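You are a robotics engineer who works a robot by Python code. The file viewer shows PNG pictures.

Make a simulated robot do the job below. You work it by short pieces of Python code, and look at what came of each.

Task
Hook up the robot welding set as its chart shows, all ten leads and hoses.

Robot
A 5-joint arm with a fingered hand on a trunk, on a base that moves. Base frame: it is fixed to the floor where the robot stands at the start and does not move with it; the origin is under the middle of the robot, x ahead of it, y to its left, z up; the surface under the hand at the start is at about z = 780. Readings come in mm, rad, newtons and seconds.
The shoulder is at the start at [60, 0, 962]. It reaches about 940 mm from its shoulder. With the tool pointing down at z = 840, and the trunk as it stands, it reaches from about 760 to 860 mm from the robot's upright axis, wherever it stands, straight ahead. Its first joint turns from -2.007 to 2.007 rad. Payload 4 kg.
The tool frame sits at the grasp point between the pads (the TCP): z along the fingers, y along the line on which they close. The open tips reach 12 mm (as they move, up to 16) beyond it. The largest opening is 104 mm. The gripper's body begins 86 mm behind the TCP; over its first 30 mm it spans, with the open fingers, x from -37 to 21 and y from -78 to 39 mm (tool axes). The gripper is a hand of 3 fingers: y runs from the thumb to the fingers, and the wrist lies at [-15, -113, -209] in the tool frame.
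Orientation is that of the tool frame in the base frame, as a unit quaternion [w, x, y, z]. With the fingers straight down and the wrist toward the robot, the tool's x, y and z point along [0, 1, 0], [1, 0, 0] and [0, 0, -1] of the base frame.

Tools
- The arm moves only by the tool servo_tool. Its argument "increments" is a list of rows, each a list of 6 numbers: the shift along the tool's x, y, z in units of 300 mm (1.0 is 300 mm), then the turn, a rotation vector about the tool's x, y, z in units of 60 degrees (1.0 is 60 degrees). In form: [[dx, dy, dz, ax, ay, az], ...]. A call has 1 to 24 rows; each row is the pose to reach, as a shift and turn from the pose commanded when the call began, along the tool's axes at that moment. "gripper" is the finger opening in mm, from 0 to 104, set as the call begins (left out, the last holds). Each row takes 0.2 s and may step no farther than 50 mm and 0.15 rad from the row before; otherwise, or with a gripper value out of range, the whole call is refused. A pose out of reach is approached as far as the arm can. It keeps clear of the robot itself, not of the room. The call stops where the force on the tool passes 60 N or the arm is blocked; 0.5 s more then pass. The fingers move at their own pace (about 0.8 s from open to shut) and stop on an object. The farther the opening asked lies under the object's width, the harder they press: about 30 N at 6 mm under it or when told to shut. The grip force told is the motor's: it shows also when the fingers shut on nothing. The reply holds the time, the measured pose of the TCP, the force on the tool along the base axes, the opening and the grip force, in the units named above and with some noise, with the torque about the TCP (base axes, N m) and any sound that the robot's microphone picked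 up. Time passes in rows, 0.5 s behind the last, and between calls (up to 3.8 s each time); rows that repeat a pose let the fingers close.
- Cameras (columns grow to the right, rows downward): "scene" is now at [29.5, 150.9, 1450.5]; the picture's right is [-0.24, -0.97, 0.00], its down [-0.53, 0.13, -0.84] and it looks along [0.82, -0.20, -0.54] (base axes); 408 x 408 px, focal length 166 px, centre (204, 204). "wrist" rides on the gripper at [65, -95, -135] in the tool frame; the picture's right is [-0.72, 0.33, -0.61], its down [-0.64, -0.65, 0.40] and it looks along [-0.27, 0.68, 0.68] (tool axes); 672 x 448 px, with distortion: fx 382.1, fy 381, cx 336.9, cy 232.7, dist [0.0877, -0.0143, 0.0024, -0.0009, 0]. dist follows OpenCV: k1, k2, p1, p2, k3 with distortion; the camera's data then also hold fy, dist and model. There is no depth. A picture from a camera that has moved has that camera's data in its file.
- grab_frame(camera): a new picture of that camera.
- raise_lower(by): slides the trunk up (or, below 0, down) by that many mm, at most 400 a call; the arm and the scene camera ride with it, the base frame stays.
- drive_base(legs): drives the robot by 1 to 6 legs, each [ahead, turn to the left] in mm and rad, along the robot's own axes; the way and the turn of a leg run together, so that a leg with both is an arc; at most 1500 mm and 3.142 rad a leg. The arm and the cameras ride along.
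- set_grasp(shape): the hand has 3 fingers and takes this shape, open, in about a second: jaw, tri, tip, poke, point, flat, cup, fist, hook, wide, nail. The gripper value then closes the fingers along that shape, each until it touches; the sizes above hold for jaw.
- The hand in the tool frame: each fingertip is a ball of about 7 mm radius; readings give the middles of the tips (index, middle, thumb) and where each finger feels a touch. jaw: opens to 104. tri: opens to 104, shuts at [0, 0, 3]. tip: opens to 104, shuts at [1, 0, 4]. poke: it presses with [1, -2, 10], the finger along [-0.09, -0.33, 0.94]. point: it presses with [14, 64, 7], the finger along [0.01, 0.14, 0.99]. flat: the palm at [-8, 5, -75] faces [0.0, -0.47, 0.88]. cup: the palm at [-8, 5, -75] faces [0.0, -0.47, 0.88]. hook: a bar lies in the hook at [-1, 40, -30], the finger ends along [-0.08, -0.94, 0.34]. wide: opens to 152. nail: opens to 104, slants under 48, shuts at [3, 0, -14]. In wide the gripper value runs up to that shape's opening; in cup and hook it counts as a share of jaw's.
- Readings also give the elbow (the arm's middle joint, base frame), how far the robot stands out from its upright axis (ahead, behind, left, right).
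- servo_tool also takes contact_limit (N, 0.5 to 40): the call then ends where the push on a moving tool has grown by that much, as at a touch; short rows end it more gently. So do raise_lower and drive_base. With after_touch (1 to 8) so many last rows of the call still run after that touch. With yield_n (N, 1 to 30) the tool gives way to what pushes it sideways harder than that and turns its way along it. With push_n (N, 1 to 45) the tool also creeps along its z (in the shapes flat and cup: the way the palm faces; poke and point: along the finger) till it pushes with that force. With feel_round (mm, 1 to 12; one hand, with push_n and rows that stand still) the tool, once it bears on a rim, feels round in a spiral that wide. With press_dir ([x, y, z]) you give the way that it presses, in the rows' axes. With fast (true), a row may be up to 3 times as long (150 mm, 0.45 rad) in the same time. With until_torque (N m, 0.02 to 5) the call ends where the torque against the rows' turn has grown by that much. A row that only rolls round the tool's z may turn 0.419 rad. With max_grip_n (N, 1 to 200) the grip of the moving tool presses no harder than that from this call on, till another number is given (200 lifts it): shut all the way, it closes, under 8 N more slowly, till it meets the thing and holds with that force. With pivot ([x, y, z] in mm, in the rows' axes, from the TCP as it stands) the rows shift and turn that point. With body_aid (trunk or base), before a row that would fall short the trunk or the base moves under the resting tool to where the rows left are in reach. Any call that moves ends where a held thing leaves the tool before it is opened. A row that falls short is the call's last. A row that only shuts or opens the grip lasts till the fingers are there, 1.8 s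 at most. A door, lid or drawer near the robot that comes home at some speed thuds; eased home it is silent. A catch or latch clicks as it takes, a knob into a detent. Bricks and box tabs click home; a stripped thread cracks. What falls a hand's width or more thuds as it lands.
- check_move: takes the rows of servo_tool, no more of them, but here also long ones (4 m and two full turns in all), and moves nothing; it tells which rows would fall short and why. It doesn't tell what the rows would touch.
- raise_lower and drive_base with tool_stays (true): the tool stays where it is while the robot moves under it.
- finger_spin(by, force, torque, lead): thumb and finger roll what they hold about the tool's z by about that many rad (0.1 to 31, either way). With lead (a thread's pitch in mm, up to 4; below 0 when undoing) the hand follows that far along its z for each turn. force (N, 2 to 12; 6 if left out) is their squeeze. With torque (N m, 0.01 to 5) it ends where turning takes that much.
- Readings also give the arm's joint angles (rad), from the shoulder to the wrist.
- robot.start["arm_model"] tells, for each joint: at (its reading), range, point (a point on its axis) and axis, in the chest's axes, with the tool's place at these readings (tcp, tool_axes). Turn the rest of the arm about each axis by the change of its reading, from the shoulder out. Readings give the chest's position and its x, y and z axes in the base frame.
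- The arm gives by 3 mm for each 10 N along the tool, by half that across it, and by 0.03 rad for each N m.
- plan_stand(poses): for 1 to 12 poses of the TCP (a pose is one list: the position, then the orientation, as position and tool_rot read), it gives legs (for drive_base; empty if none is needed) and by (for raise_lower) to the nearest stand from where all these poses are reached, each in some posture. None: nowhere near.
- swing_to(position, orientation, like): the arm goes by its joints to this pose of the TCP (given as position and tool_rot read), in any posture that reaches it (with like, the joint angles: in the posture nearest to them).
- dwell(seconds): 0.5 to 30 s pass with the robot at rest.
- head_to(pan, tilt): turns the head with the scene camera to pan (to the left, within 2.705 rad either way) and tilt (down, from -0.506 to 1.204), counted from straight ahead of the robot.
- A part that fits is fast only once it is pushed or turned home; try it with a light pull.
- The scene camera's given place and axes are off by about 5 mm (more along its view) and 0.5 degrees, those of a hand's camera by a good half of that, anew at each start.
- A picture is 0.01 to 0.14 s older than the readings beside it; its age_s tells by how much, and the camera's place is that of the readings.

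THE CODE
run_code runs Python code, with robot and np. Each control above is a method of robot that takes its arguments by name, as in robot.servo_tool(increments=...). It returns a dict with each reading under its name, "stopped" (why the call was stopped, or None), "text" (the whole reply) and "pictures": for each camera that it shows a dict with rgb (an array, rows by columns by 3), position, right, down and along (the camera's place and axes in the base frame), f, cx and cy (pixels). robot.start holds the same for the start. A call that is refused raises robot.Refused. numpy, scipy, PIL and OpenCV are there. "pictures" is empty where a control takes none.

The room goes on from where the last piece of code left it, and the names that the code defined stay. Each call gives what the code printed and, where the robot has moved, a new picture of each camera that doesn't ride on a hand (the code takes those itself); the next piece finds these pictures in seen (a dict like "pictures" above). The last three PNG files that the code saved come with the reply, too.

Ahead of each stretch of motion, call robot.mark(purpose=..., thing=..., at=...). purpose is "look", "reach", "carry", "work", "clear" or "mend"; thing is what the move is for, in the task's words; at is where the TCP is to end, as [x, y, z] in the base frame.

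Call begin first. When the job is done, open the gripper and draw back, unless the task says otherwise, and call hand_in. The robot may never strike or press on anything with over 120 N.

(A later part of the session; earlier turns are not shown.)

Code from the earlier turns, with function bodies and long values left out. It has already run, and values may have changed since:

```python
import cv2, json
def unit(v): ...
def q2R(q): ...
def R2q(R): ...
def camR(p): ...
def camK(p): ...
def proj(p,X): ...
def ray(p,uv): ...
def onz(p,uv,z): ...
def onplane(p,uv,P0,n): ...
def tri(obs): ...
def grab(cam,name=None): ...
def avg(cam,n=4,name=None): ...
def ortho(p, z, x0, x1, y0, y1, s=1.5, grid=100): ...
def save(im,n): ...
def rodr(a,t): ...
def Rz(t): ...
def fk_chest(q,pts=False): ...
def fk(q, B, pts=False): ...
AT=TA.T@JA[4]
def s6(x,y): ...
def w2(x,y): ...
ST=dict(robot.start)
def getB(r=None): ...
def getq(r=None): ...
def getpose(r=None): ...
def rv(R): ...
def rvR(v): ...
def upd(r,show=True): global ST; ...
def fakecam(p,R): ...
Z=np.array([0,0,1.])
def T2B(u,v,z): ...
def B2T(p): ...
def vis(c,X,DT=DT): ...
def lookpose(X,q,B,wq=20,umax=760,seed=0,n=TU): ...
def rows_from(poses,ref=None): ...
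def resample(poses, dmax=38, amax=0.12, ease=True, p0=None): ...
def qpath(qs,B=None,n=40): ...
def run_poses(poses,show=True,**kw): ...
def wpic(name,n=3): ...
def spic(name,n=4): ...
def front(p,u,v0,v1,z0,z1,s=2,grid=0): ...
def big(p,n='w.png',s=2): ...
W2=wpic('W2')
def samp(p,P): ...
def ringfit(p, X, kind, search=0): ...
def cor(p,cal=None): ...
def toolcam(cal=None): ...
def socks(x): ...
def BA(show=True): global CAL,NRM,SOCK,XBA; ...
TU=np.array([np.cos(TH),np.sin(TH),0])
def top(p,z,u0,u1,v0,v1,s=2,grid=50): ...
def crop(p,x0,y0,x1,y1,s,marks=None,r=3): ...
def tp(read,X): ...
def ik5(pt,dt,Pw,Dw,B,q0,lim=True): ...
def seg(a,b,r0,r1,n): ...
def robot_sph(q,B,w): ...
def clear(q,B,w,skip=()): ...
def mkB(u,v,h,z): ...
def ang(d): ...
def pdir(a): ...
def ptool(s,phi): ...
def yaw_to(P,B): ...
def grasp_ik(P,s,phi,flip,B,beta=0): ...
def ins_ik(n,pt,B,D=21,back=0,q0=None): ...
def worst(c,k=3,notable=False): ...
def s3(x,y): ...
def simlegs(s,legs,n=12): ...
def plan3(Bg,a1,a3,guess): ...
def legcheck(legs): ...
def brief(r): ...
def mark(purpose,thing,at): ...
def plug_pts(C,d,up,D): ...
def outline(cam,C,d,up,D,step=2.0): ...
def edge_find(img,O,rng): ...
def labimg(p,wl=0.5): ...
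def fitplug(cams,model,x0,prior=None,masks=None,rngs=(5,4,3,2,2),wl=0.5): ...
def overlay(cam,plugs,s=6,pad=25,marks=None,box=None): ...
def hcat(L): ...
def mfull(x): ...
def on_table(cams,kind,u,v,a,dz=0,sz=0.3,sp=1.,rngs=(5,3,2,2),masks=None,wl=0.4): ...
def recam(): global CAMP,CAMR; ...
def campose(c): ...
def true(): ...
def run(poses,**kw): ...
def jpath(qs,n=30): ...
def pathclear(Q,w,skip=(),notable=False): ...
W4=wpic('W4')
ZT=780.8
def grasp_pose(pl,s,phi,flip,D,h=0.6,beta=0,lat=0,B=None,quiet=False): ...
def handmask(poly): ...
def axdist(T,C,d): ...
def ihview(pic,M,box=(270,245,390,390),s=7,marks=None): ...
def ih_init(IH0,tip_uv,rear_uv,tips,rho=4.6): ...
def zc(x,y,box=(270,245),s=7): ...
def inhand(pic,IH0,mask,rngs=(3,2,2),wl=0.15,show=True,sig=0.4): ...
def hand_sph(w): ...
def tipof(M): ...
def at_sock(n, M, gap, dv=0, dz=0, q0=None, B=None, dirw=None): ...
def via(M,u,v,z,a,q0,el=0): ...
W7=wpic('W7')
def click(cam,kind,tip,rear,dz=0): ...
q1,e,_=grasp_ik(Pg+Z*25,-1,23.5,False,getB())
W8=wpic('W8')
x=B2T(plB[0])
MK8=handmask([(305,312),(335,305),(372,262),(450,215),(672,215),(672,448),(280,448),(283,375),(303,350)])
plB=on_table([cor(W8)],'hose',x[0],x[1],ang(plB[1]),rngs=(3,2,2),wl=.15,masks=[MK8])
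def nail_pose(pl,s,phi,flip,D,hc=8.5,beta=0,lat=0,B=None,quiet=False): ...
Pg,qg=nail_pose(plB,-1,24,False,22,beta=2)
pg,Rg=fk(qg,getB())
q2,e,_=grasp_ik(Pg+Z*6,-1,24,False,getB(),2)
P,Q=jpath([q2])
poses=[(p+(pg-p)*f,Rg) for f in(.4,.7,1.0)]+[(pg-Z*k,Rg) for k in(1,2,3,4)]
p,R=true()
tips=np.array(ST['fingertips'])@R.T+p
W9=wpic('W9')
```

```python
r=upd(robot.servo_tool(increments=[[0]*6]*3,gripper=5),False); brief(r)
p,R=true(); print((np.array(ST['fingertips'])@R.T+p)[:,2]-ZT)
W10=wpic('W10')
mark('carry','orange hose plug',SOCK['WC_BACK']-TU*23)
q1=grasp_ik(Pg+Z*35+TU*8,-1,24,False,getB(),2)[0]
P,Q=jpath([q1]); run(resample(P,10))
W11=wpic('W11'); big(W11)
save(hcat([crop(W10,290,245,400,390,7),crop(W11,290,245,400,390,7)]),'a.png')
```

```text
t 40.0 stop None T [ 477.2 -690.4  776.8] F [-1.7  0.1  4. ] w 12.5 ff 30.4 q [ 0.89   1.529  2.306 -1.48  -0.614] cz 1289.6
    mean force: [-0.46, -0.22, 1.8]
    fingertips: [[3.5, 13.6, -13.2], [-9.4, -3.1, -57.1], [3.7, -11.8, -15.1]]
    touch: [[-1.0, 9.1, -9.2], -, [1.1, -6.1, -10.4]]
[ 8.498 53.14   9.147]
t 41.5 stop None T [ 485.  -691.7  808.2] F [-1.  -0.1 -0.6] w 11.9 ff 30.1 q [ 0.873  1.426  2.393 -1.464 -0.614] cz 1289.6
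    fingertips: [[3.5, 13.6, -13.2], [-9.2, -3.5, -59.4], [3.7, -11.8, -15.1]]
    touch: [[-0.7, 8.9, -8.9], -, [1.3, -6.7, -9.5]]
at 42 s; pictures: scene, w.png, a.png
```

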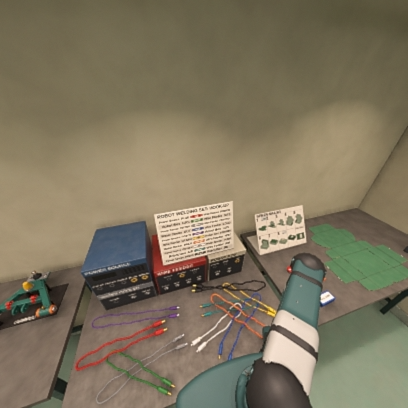

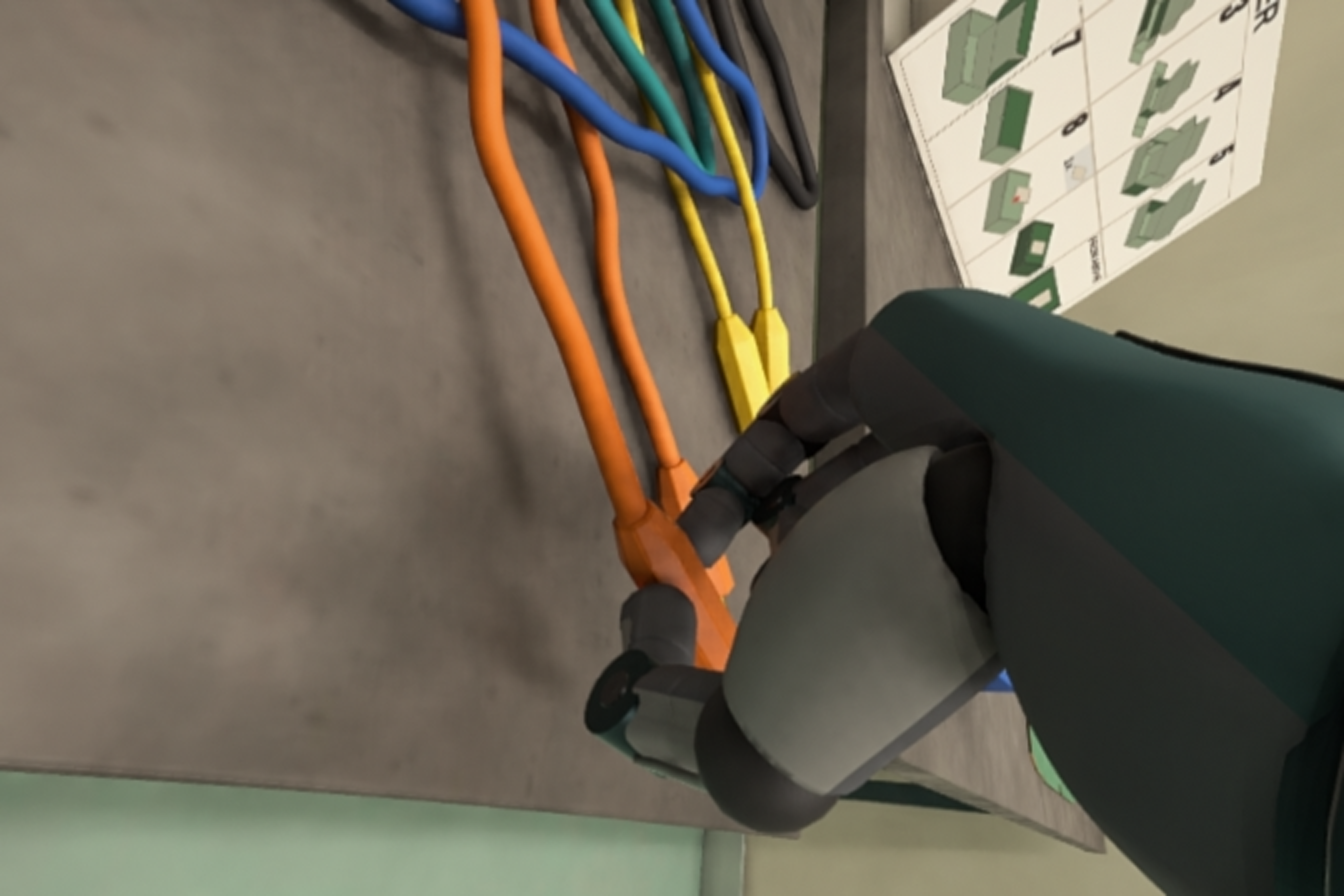

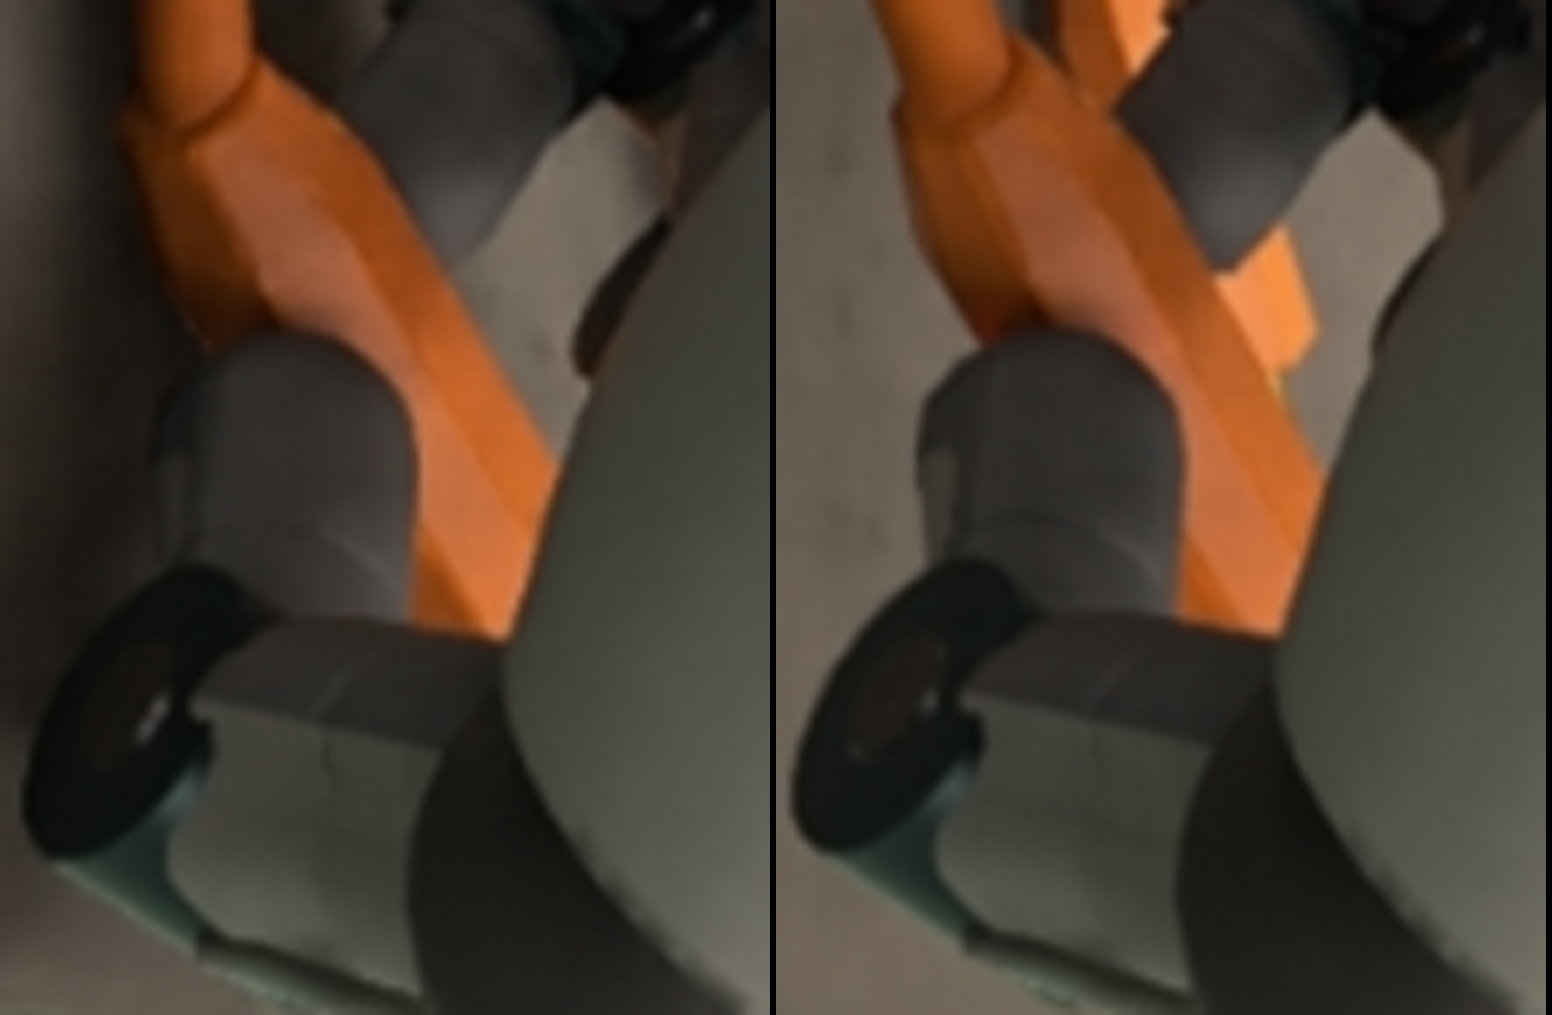

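```python
MKN=handmask([(309,305),(315,293),(326,289),(340,292),(350,301),(352,330),(359,331),(370,290),(385,262),(450,215),(672,215),(672,448),(285,448),(288,350),(308,322)])
x=B2T(plB[0]); plg=on_table([cor(W10)],'hose',x[0]+1,x[1],ang(plB[1]),rngs=(4,3,2,2),wl=.15,masks=[MKN],sz=1.0,sp=2.)
def to_tool(pic,m): p,R=campose(pic); return (R.T@(m[0]-p),R.T@m[1],R.T@m[2],m[3])
IH=to_tool(W10,plg); print(IH[:3],axdist(ST['fingertips'],*IH[:2]),axdist([ST['touch'][0],ST['touch'][2]],*IH[:2]),AT@IH[1],(np.array(ST['fingertips'])-IH[0])@IH[1])
save(hcat([ihview(W10,IH,box=(290,245,400,390)),ihview(W11,IH,box=(290,245,400,390))]),'a.png')
print(ST['touch'])
```

```text
plug front [ 470.8 -707.4  787.8 -117.8    3.1    1. ] err 0.14 53
(array([-21.064,   2.343,  -1.016]), array([-0.933, -0.03 ,  0.358]), array([-0.408,  0.022, -0.912])) [10.735 50.714 15.589] [5.891 9.766] 0.2677753475619366 [-27.628 -31.807 -27.724]
[[-0.7, 8.9, -8.9], None, [1.3, -6.7, -9.5]]
at 42 s; pictures: a.png
```

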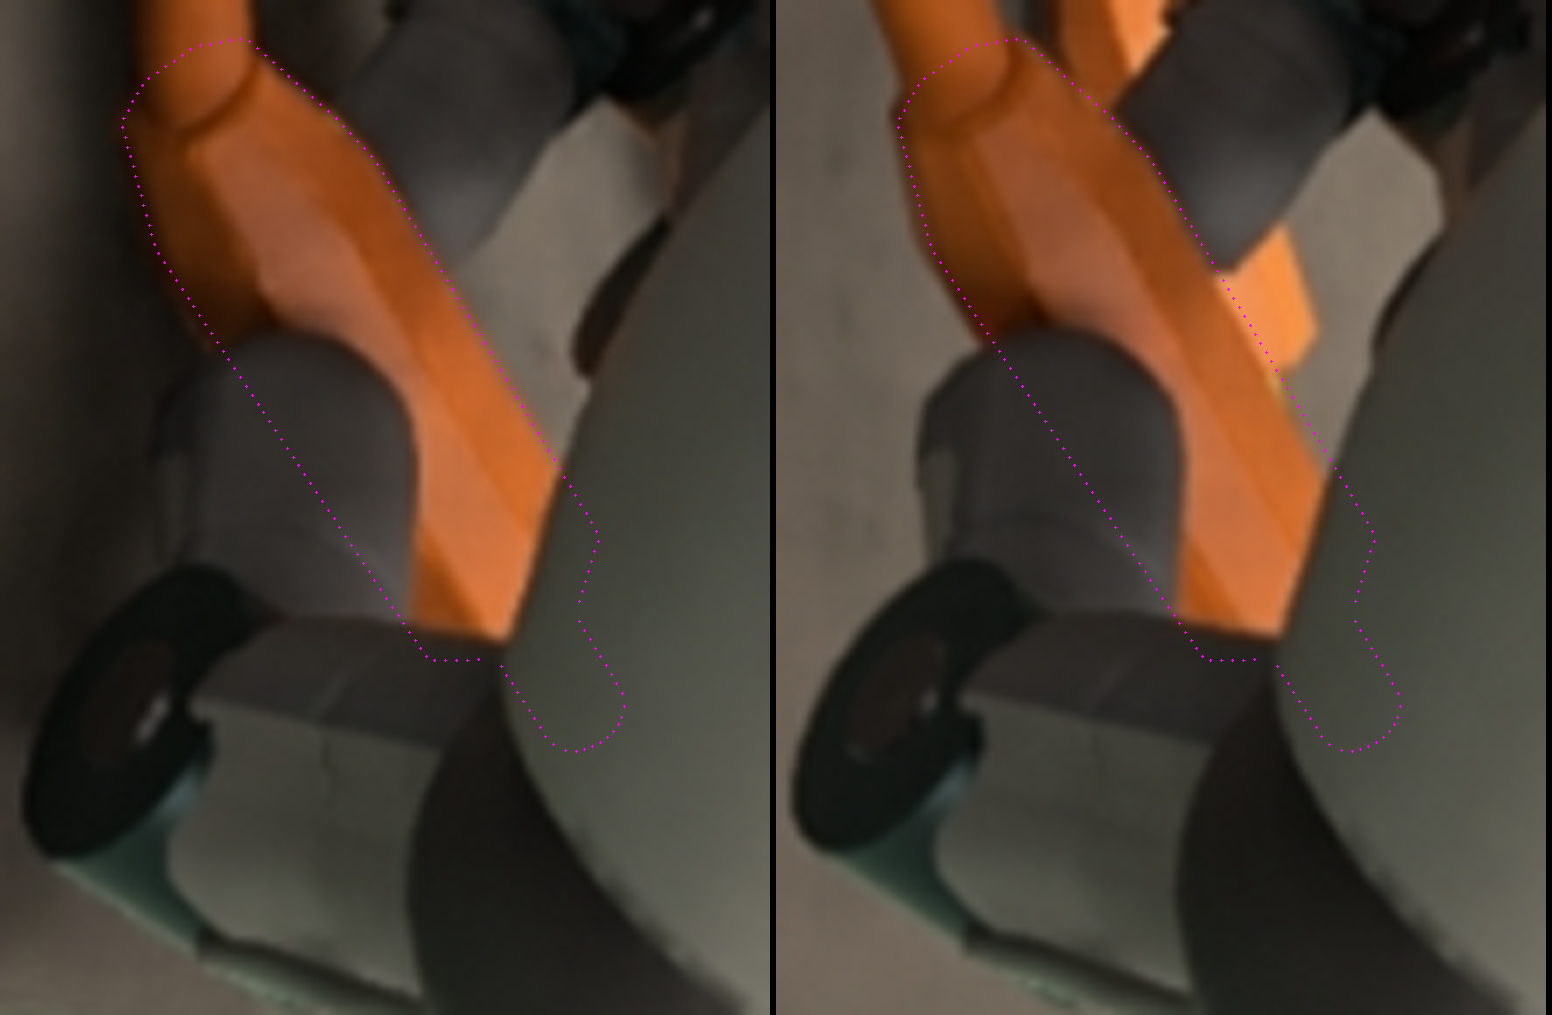

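```python
def tipview(pic,box=(290,225,400,360),s=7,r=7):
    c=dict(toolcam(),rgb=pic['rgb']); im=crop(c,*box,s)
    for t in pic['read']['fingertips']:
        t=np.array(t); v=unit(t-c['position']); a=unit(np.cross(v,[1,0,0])); b=np.cross(v,a); an=np.linspace(0,2*np.pi,50)
        for uv in proj(c,np.vstack([t,t+r*(np.cos(an)[:,None]*a+np.sin(an)[:,None]*b)])): cv2.circle(im,(int((uv[0]-box[0]+.5)*s),int((uv[1]-box[1]+.5)*s)),1,(255,0,0),-1)
    return np.clip(im*1.0,0,255).astype(np.uint8)
def gam(im,g=0.6): return (255*(im/255.)**g).astype(np.uint8)
save(gam(hcat([tipview(W8),tipview(W11)])),'a.png'); save(gam(hcat([tipview(W4,(275,235,385,380)),tipview(W7,(290,235,400,380))])),'b.png')
```

```text
at 42 s; pictures: a.png, b.png
```

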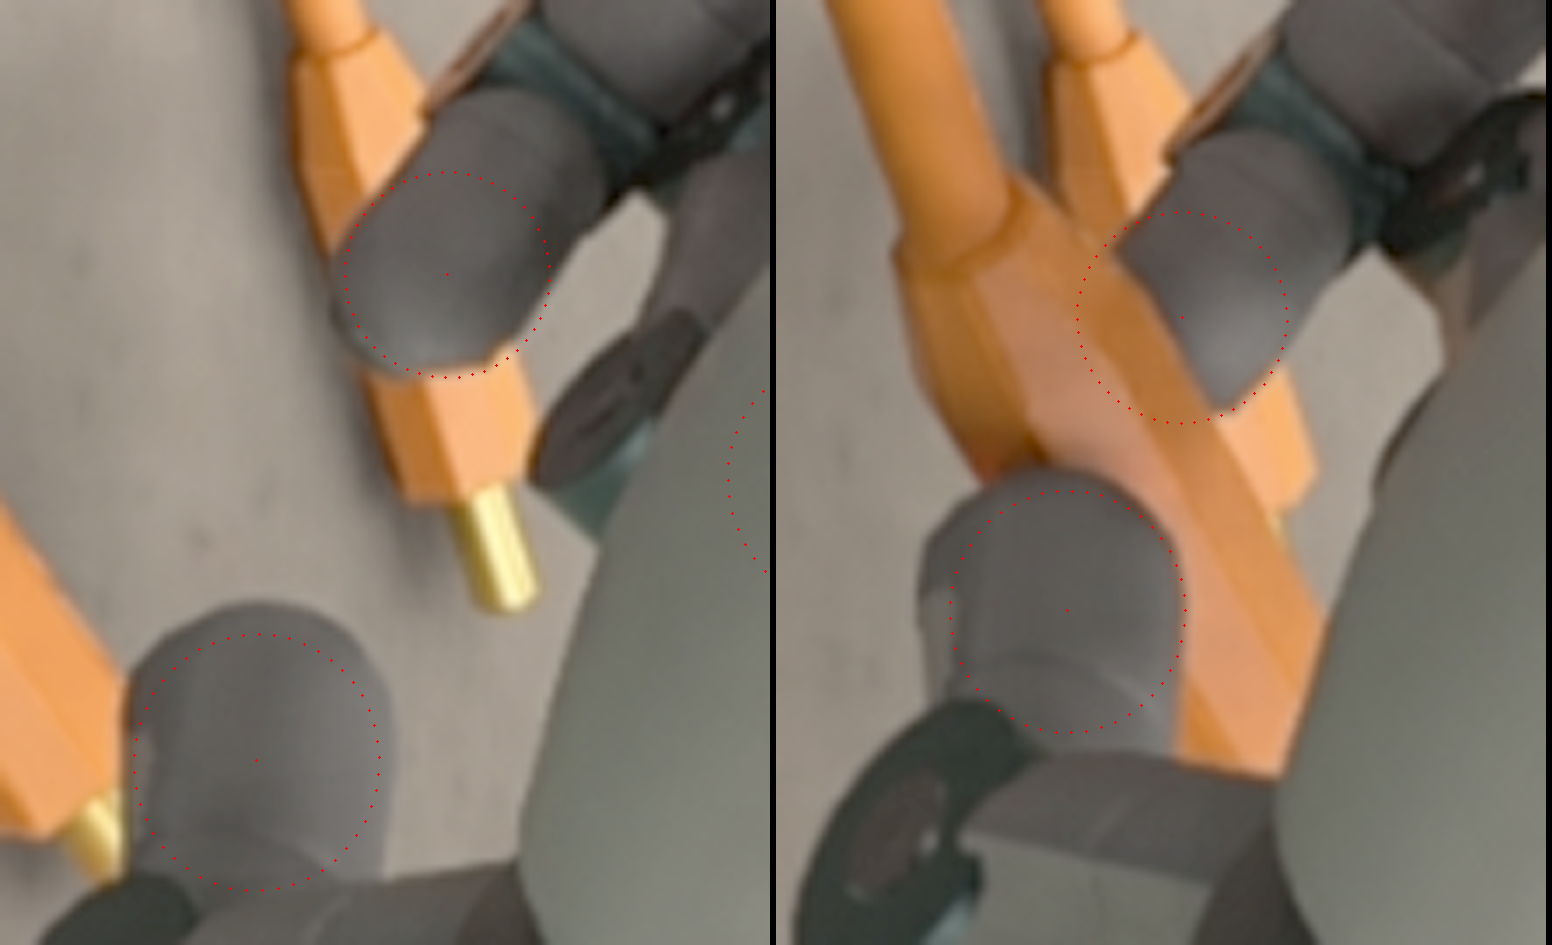

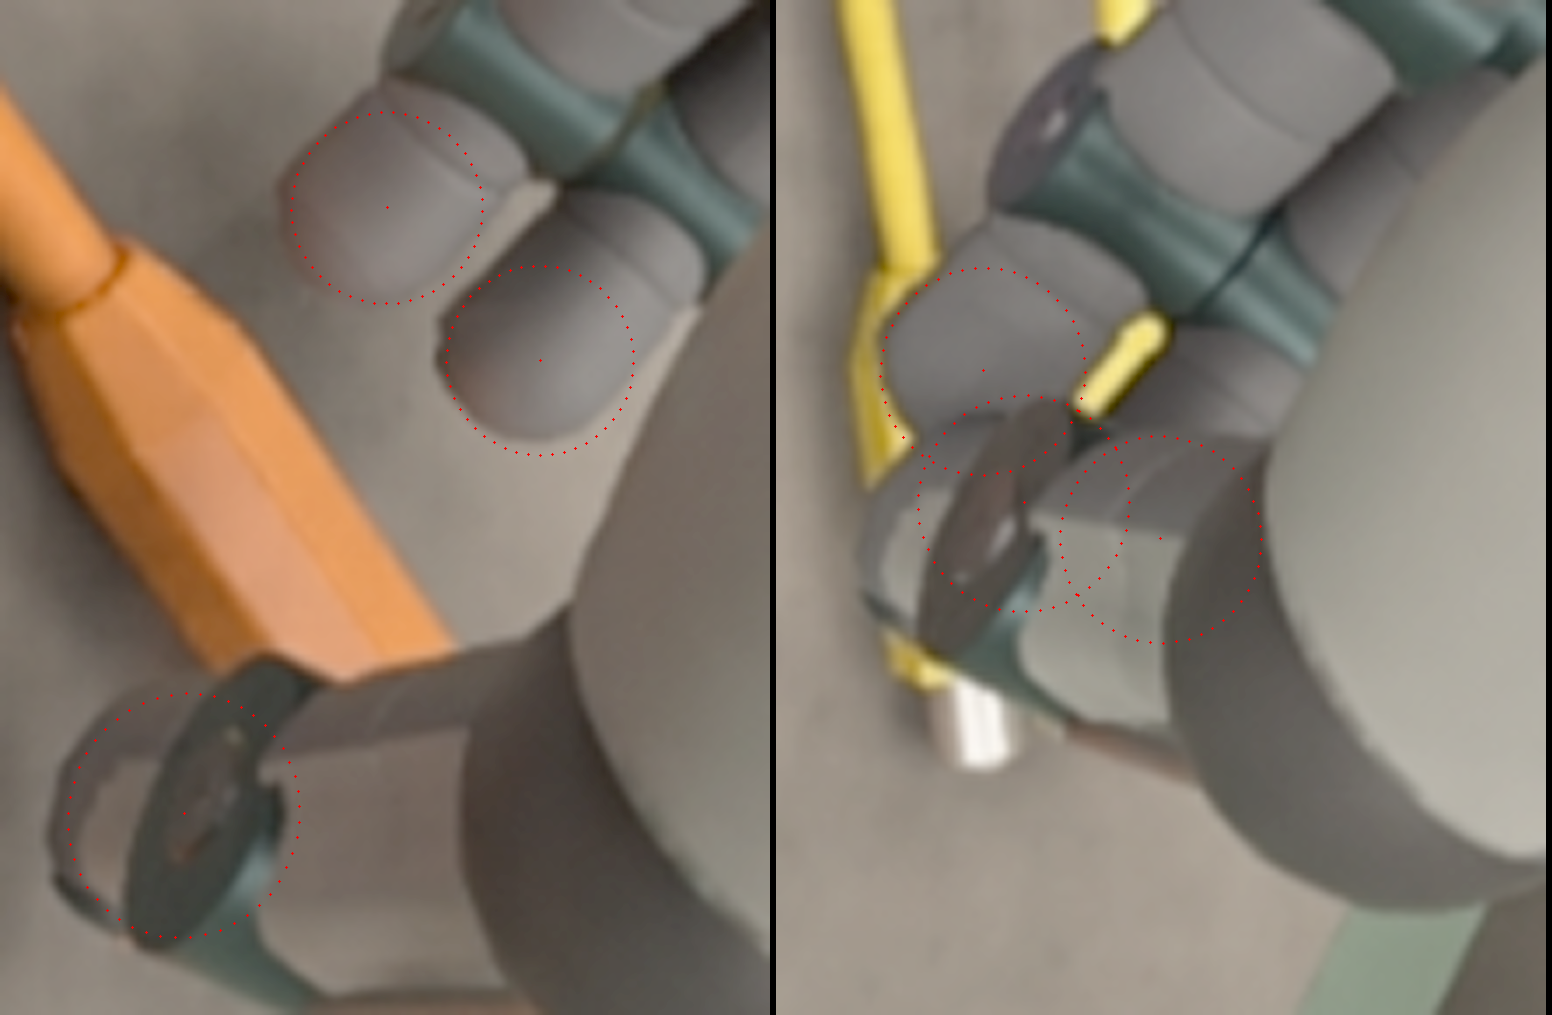

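```python
def pinch(pics):
    T=np.mean([np.array(p['read']['fingertips']) for p in pics],0); return T[0],T[2]
def inhand2(pic,IH0,mask,upt,rngs=(3,2,2),wl=0.15,sp=3.,sy=4.,sd_=0.6,tips=None,show=True):
    c=dict(toolcam(),rgb=pic['rgb']); C0,d0,u0,D=IH0; e1=unit(np.cross(u0,d0)); e2=np.cross(d0,e1); ti,th=tips if tips is not None else pinch([pic]); G0=C0-d0*23; pl_=unit(ti-th)
    def m(x):
        Rr=rvR(np.radians(x[3]*e1+x[4]*e2+x[5]*d0)); d=Rr@d0; return G0+x[:3]+d*23,d,Rr@e2,D
    def prior(x):
        C,d,_,_=m(x); a=axdist([ti,th],C,d); return np.r_[2*(a[1]-a[0]-1.0)/sd_/2,2*np.degrees(d@upt)/sp,2*np.degrees(d@pl_)/sy,x[:3]/6,x[5]/12]
    x,e,n,sd=fitplug([c],m,np.zeros(6),prior=prior,masks=[mask],rngs=rngs,wl=wl); M=m(x)
    if show: print('inhand dx',x.round(1),'sd',sd.round(1),'err',round(e,2),n,'d',M[1],'tip',tipof(M).round(1),'tips-axis',axdist([ti,th],M[0],M[1]).round(1),'pitch',round(np.degrees(M[1]@upt),1),'yaw',round(np.degrees(M[1]@pl_),1),'a.p',round(AT@M[1],2),'D',round(-(((ti+th)/2-M[0])@M[1]),1))
    return M
UPT=campose(W10)[1].T@Z
Ma=inhand2(W10,IH,MKN,UPT); Mb=inhand2(W11,Ma,MKN,UPT); print(tipof(IH))
save(hcat([ihview(W10,Ma,box=(290,245,400,390)),ihview(W11,Mb,box=(290,245,400,390))]),'a.png')
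def hand_sph(w):
    y=w/2+6.5; S=[]
    tip=(2.5,y,-13.3); dip=(5,y+12,-21); pip=(8,y*.6+27,-42); mcp=(12,26,-72)
    S+=[seg(tip,dip,7.5,9,3),seg(dip,pip,9,10,4),seg(pip,mcp,10,13,5)]
    S+=[seg((-9,-4,-50),(-10,8,-38),8,9,3),seg((-10,8,-38),(-13,30,-42),9,10,4),seg((-13,30,-42),(-16,26,-72),10,13,5)]
    tip=(2.5,-y,-15); ip=(1,-y-20,-24); mp=(0,-y*.4-38,-54); cm=(0,-33,-85)
    S+=[seg(tip,ip,8.3,10,4),seg(ip,mp,10,12,4),seg(mp,cm,13,19,4)]
    for x in(-18,3): S+=[seg((x,20,-80),(x,-45,-110),19,19,5)]
    S+=[seg((-15,-40,-112),(-15,-71,-153),28,34,4),seg((-15,-71,-153),(-15,-113,-209),38,47,4),np.array([[69.5,-106,-146,17]]),seg((69,-106,-146),(0,-80,-150),7,7,5)]
    return np.vstack(S)
HS={}
print('thumb IP',onplane(toolcam(),[w2(610,692)],[11,0,0],np.array([1.,0,0])),'index DIP',onplane(toolcam(),[w2(703,478)],[14,0,0],np.array([1.,0,0])))
M=Mb
q,e=at_sock('WC_BACK',M,-M[3]['Lp']); print(q,e,worst(clear(q,getB(),14),4))
qe,e=at_sock('WC_BACK',M,25)
qa=via(M,520,-620,880,-85,getq()); qb=via(M,660,-330,885,-10,qe); qc=via(M,810,-155,848,0,qe)
print(getq(),qa,qb,qc,qe)
P,Q=jpath([qa,qb,qc,qe]); print(pathclear(Q,14),Q[:,2].max()); Pr=resample(P,32,0.11); print(len(Pr),B2T(np.array([p+R@tipof(M) for p,R in Pr])).round(0).tolist())
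```

```text
inhand dx [ 0.4 -1.9 -1.9 -0.4 -0.7  2.7] sd [0.3 0.3 0.3 1.5 1.7 1.6] err 0.14 52 d [-0.935 -0.043  0.352] tip [-35.   -0.5   2.2] tips-axis [12.3 13.4] pitch 3.4 yaw -0.6 a.p 0.25 D 26.7
inhand dx [ 1.1 -0.1 -0.   2.2  1.3 -1.3] sd [0.3 0.3 0.3 1.3 1.5 1.7] err 0.25 46 d [-0.922 -0.02   0.388] tip [-33.3   0.3   3.6] tips-axis [12.5 13.3] pitch 1.3 yaw 0.9 a.p 0.3 D 25.7
[-35.248   1.881   4.429]
thumb IP [[ 11.   -34.43 -20.79]] index DIP [[ 14.     18.232 -25.329]]
[-0.607  1.351  1.178  0.253 -1.243] 7.540993818158848e-13 [('PS', 12.0, 18), ('WF', 34.2, 27), ('table', 43.7, 2), ('chart', 108.4, 51)]
via error 24.254582067432178
[ 0.873  1.426  2.393 -1.464 -0.614] [ 0.487  1.124  2.556 -1.026 -0.824] [-0.512  0.932  2.366 -0.538 -1.157] [-0.665  1.174  1.6   -0.006 -1.181] [-0.641  1.278  1.364  0.132 -1.206]
[('table', 33.0, (24, 0)), ('PS', 52.2, (18, 120)), ('WF', 65.4, (27, 120))] 2.5555881424053455
28 [[478.0, -711.0, 825.0], [488.0, -697.0, 834.0], [497.0, -681.0, 843.0], [506.0, -666.0, 851.0], [516.0, -651.0, 858.0], [527.0, -635.0, 862.0], [540.0, -620.0, 864.0], [555.0, -603.0, 867.0], [571.0, -585.0, 869.0], [586.0, -565.0, 872.0], [600.0, -543.0, 874.0], [614.0, -520.0, 877.0], [626.0, -494.0, 879.0], [637.0, -467.0, 881.0], [645.0, -438.0, 884.0], [652.0, -407.0, 885.0], [656.0, -374.0, 887.0], [659.0, -339.0, 886.0], [670.0, -308.0, 879.0], [690.0, -283.0, 872.0], [710.0, -258.0, 866.0], [731.0, -234.0, 860.0], [753.0, -210.0, 856.0], [775.0, -187.0, 853.0], [798.0, -165.0, 850.0], [824.0, -146.0, 846.0], [846.0, -139.0, 840.0], [857.0, -140.0, 837.0]]
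at 42 s; pictures: a.png
```

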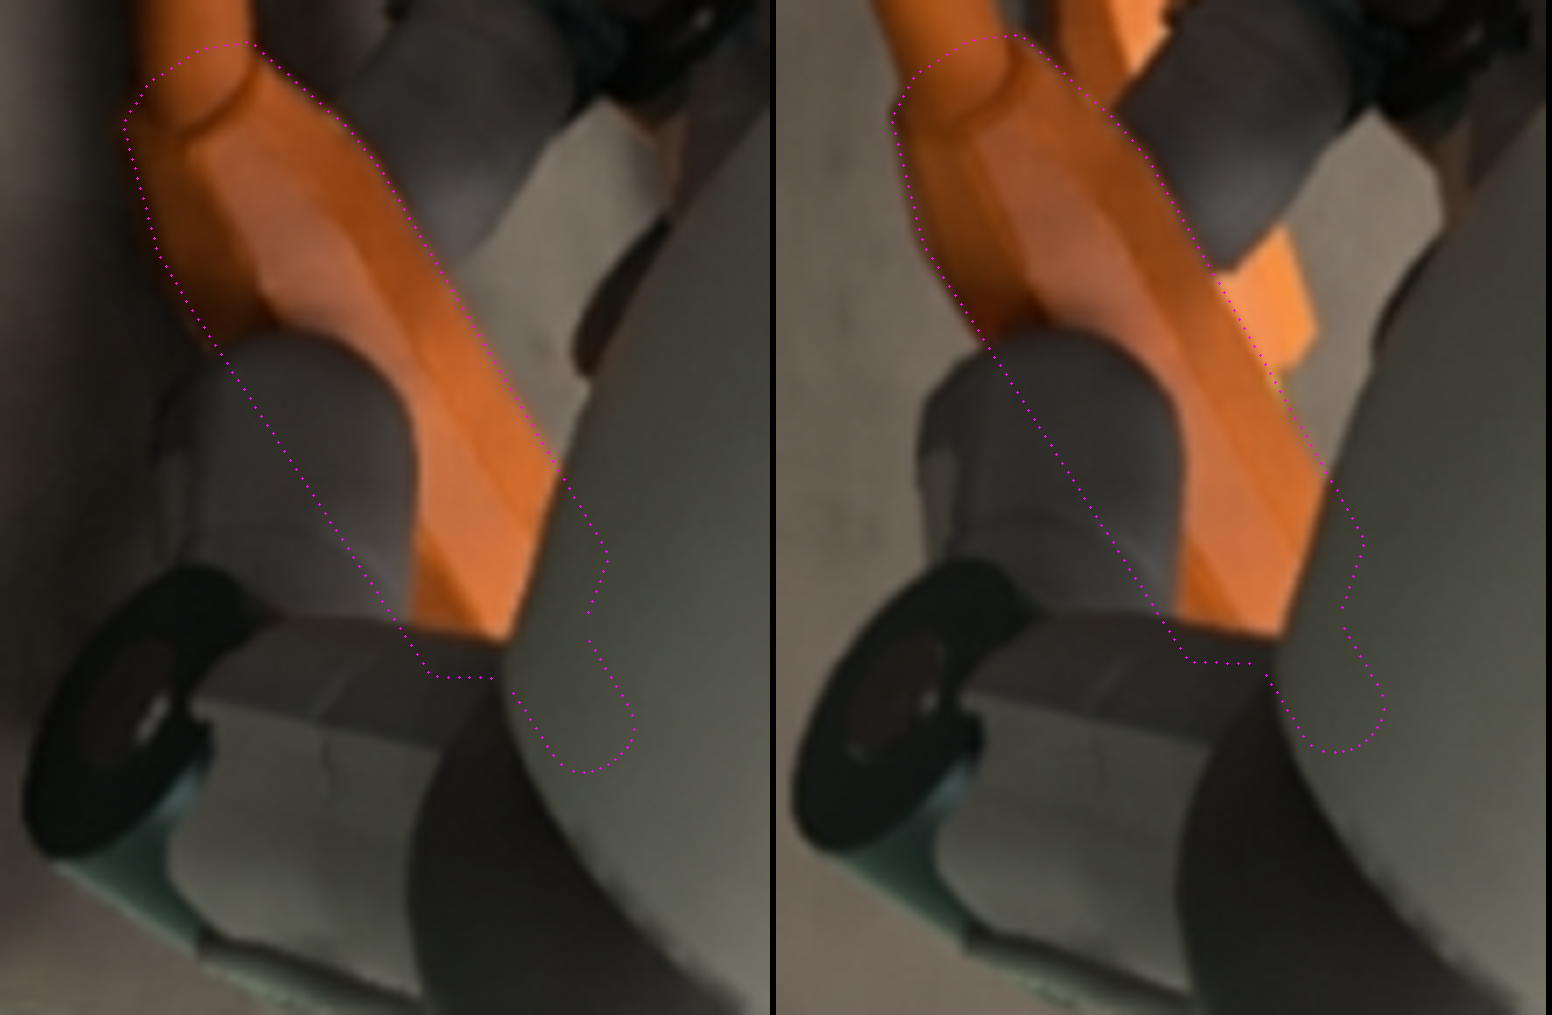

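```python
qa=via(M,555,-630,868,-80,getq())
P,Q=jpath([qa,qb,qc,qe]); print(pathclear(Q,14),Q[:,2].max()); Pr=resample(P,37,0.12); print(len(Pr))
r=run(Pr)
def over(name=None,s=1.3):
    S=spic(name or 'S',3); save(top(S,788,400,920,-880,220,s),'o2.png'); return S
W12=wpic('W12'); big(W12); S=over()
save(ihview(W12,M,box=(270,225,420,420),s=5),'a.png')
```

```text
[('table', 33.0, (24, 0)), ('PS', 52.2, (18, 120)), ('WF', 65.4, (27, 120))] 2.5335480396207726
26
t 46.7 stop None T [ 780.5 -154.8  843.5] F [ 0.1 -0.2 -0.5] w 11.9 ff 30.1 q [-0.667  1.169  1.588  0.009 -1.178] cz 1289.6
    fingertips: [[4.2, 13.3, -13.6], [-9.2, -3.5, -59.4], [3.3, -12.3, -14.9]]
    touch: [[-0.2, 7.6, -8.9], -, [1.6, -6.4, -8.9]]
t 47.6 stop None T [ 824.4 -144.4  827.3] F [0.4 0.4 0.5] w 11.9 ff 30.5 q [-0.641  1.281  1.37   0.119 -1.206] cz 1289.6
    fingertips: [[4.2, 13.3, -13.6], [-9.2, -3.5, -59.4], [3.3, -12.3, -14.9]]
    touch: [[0.3, 8.6, -9.3], -, [0.6, -6.3, -10.1]]
at 48 s; pictures: scene, w.png, o2.png, a.png
```

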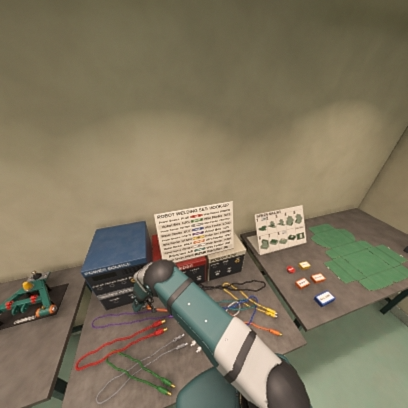

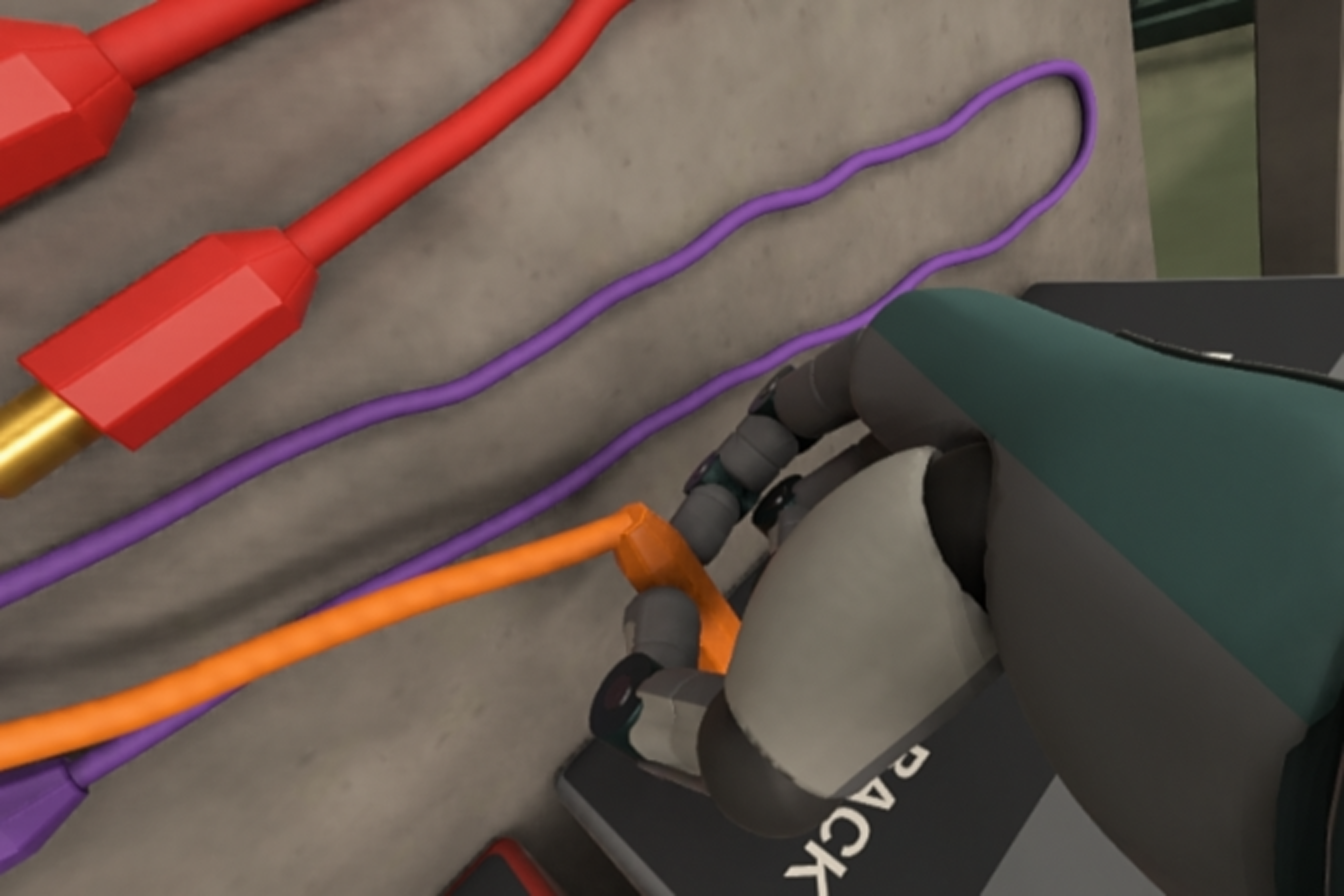

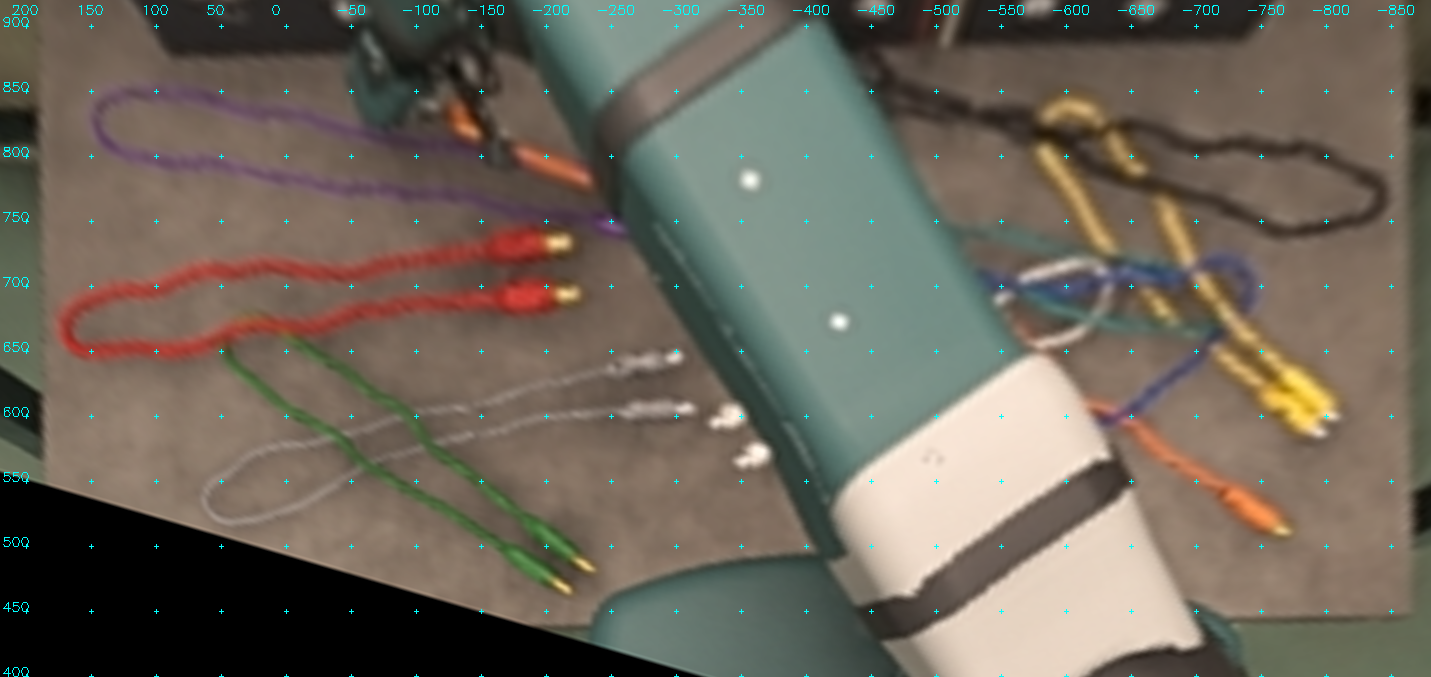

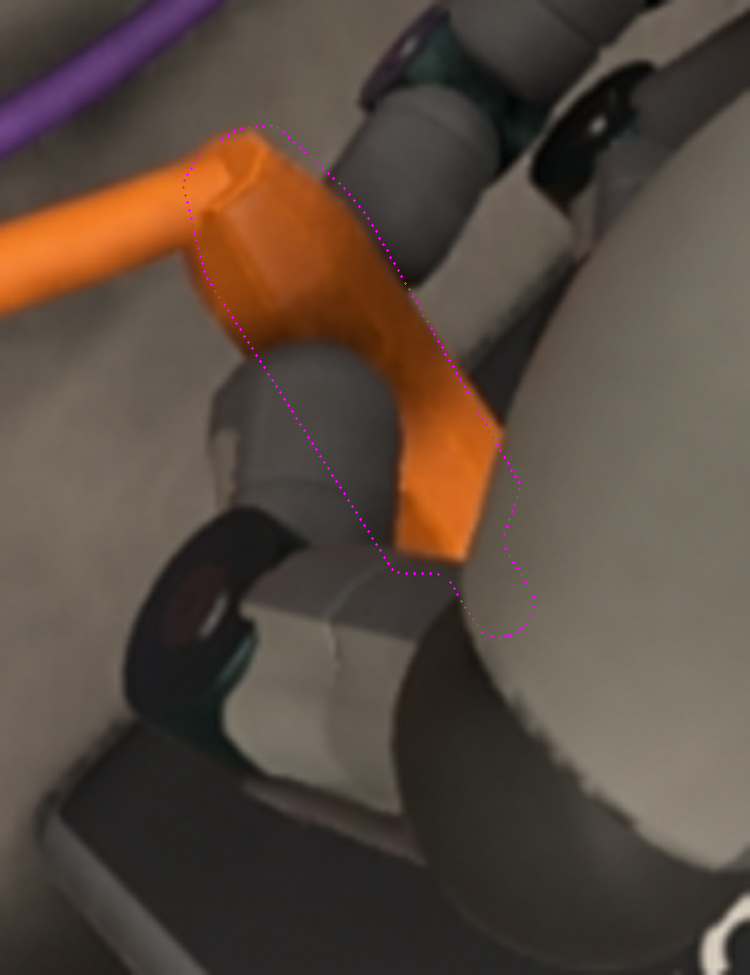

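```python
MKN2=MKN.copy(); cv2.fillPoly(MKN2,[np.array([(290,255),(316,250),(316,262),(309,275),(290,285)],np.int32)],0)
M2=inhand2(W12,M,MKN2,UPT,sp=4,sy=4)
save(ihview(W12,M2,box=(290,245,400,390)),'a.png')
U0=B2T(SOCK['WC_BACK'])[0]
fa=front(cor(W2),U0,-220,-90,770,910,5); fb=front(cor(W12),U0,-220,-90,770,910,5)
save(hcat([fa,fb,np.dstack([fa.mean(2),fb.mean(2),fb.mean(2)]).astype(np.uint8)]),'b.png')
p,R=true(); print(B2T(p+R@tipof(M2)-SOCK['WC_BACK']),B2T(R@M2[1]))
```

```text
inhand dx [ 0.3 -0.2  0.  -2.1  3.6 -2.9] sd [0.4 0.3 0.3 1.7 1.8 1.4] err 0.16 46 d [-0.934  0.043  0.354] tip [-33.5   2.5   2.4] tips-axis [12.6 13.4] pitch 3.5 yaw 1.6 a.p 0.31 D 25.6
[-24.459   3.206  -1.706] [0.997 0.076 0.006]
at 48 s; pictures: a.png, b.png
```

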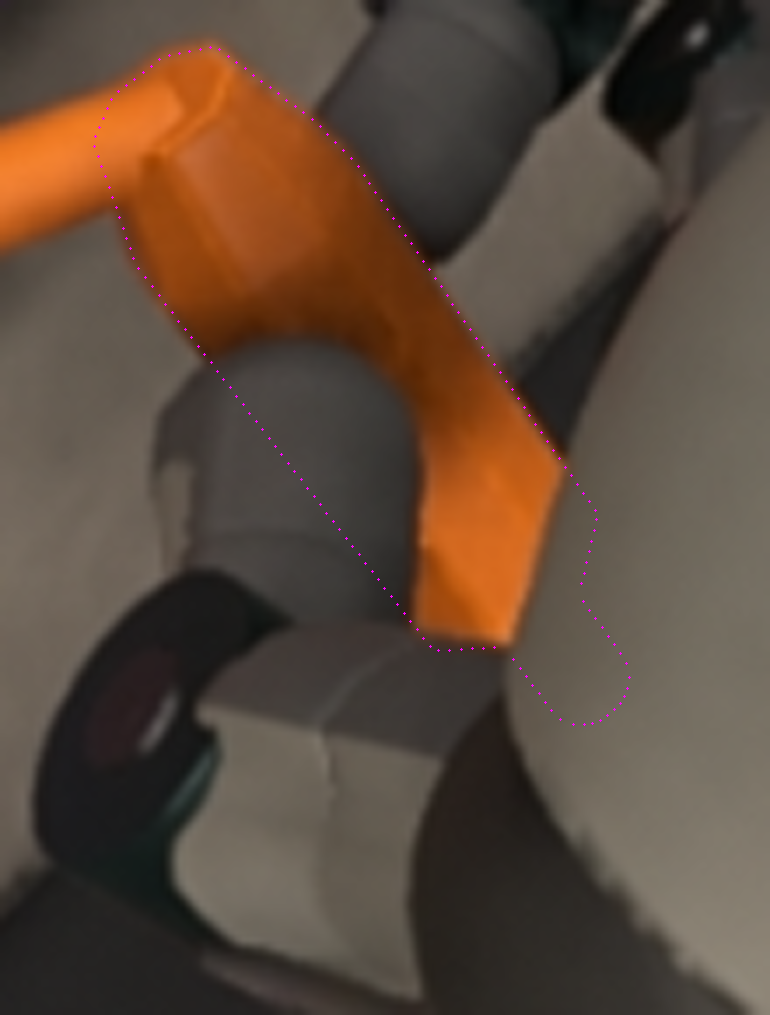

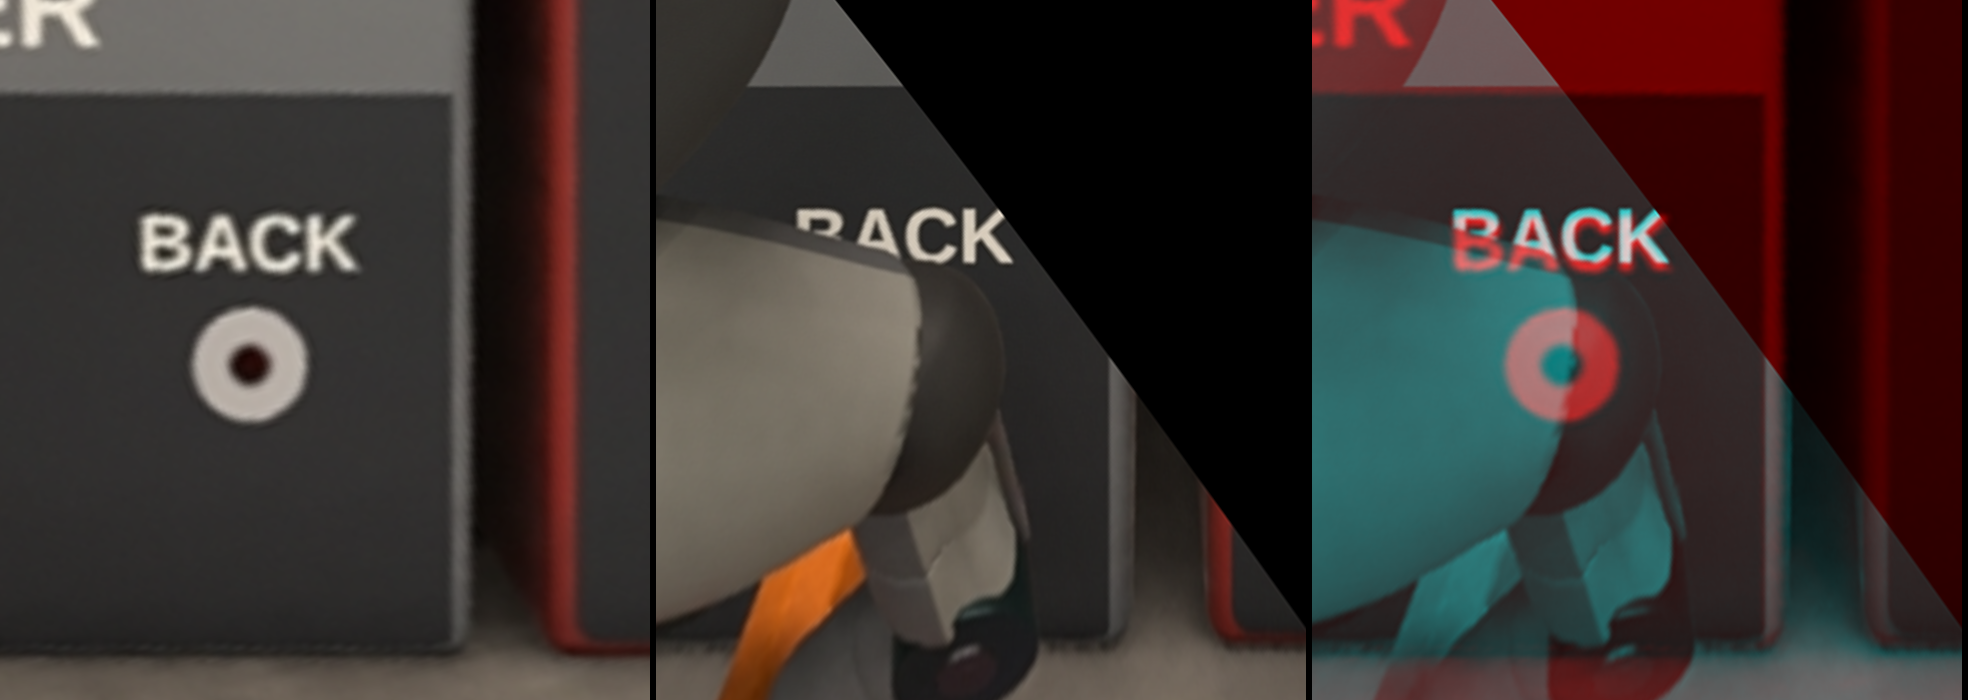

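```python
M=M2; NAME='WC_BACK'
def tipstate(n,M):
    p,R=true(); e=B2T(p+R@tipof(M)-SOCK[n]); d=B2T(R@M[1]); print('tip (depth,left,up)',e.round(1),'dir deg',np.degrees(d[1:]).round(1)); return e
def sockposes(n,M,gaps,dv=0,dz=0):
    out=[]; q=getq()
    for g in gaps:
        q,e=at_sock(n,M,g,dv,dz,q0=q); out.append(fk(q,getB()))
        if e>0.3: print('ik err',e)
    return out
mark('work','orange hose plug into Water Cooler BACK',sockposes(NAME,M,[-15])[0][0])
p,R=true(); P=sockposes(NAME,M,[12,6,4],dz=0.3); run([((p+P[0][0])/2,R@rvR(rv(R.T@P[0][1])*.6))]+P); tipstate(NAME,M)
r=run(sockposes(NAME,M,[2,0,-2,-4,-6,-8,-10,-12,-14,-16],dz=0.3),contact_limit=4); tipstate(NAME,M)
W13=wpic('W13'); save(ihview(W13,M,box=(270,225,440,420),s=5),'a.png')
```

```text
t 48.6 stop None T [ 844.4 -146.5  829. ] F [ 0.2 -0.5  0.2] w 11.9 ff 30.3 q [-0.618  1.309  1.29   0.166 -1.15 ] cz 1289.6
    fingertips: [[4.2, 13.3, -13.6], [-9.2, -3.5, -59.4], [3.3, -12.3, -14.9]]
    touch: [[0.0, 8.3, -8.7], -, [1.0, -5.9, -10.6]]
tip (depth,left,up) [-4.4  0.9 -0.7] dir deg [-0. -0.]
t 49.6 stop stopped in row 2: the force on the tool changed by as much as was asked; the commanded pose now lies on the row's line, as far along as the tool got T [ 843.4 -147.2  827.4] F [-1.7 -0.7 -0.4] w 11.9 ff 30.0 q [-0.616  1.309  1.288  0.164 -1.152] cz 1289.6
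    fingertips: [[4.2, 13.3, -13.6], [-9.2, -3.5, -59.4], [3.3, -12.3, -14.9]]
    touch: [[-0.3, 6.7, -9.2], -, [1.1, -7.1, -9.7]]
    stopped in row 2: the force on the tool changed by as much as was asked; the commanded pose now lies on the row's line, as far along as the tool got
tip (depth,left,up) [-3.7 -1.4 -0.5] dir deg [-0.1  0.1]
at 50 s; pictures: scene, a.png
```

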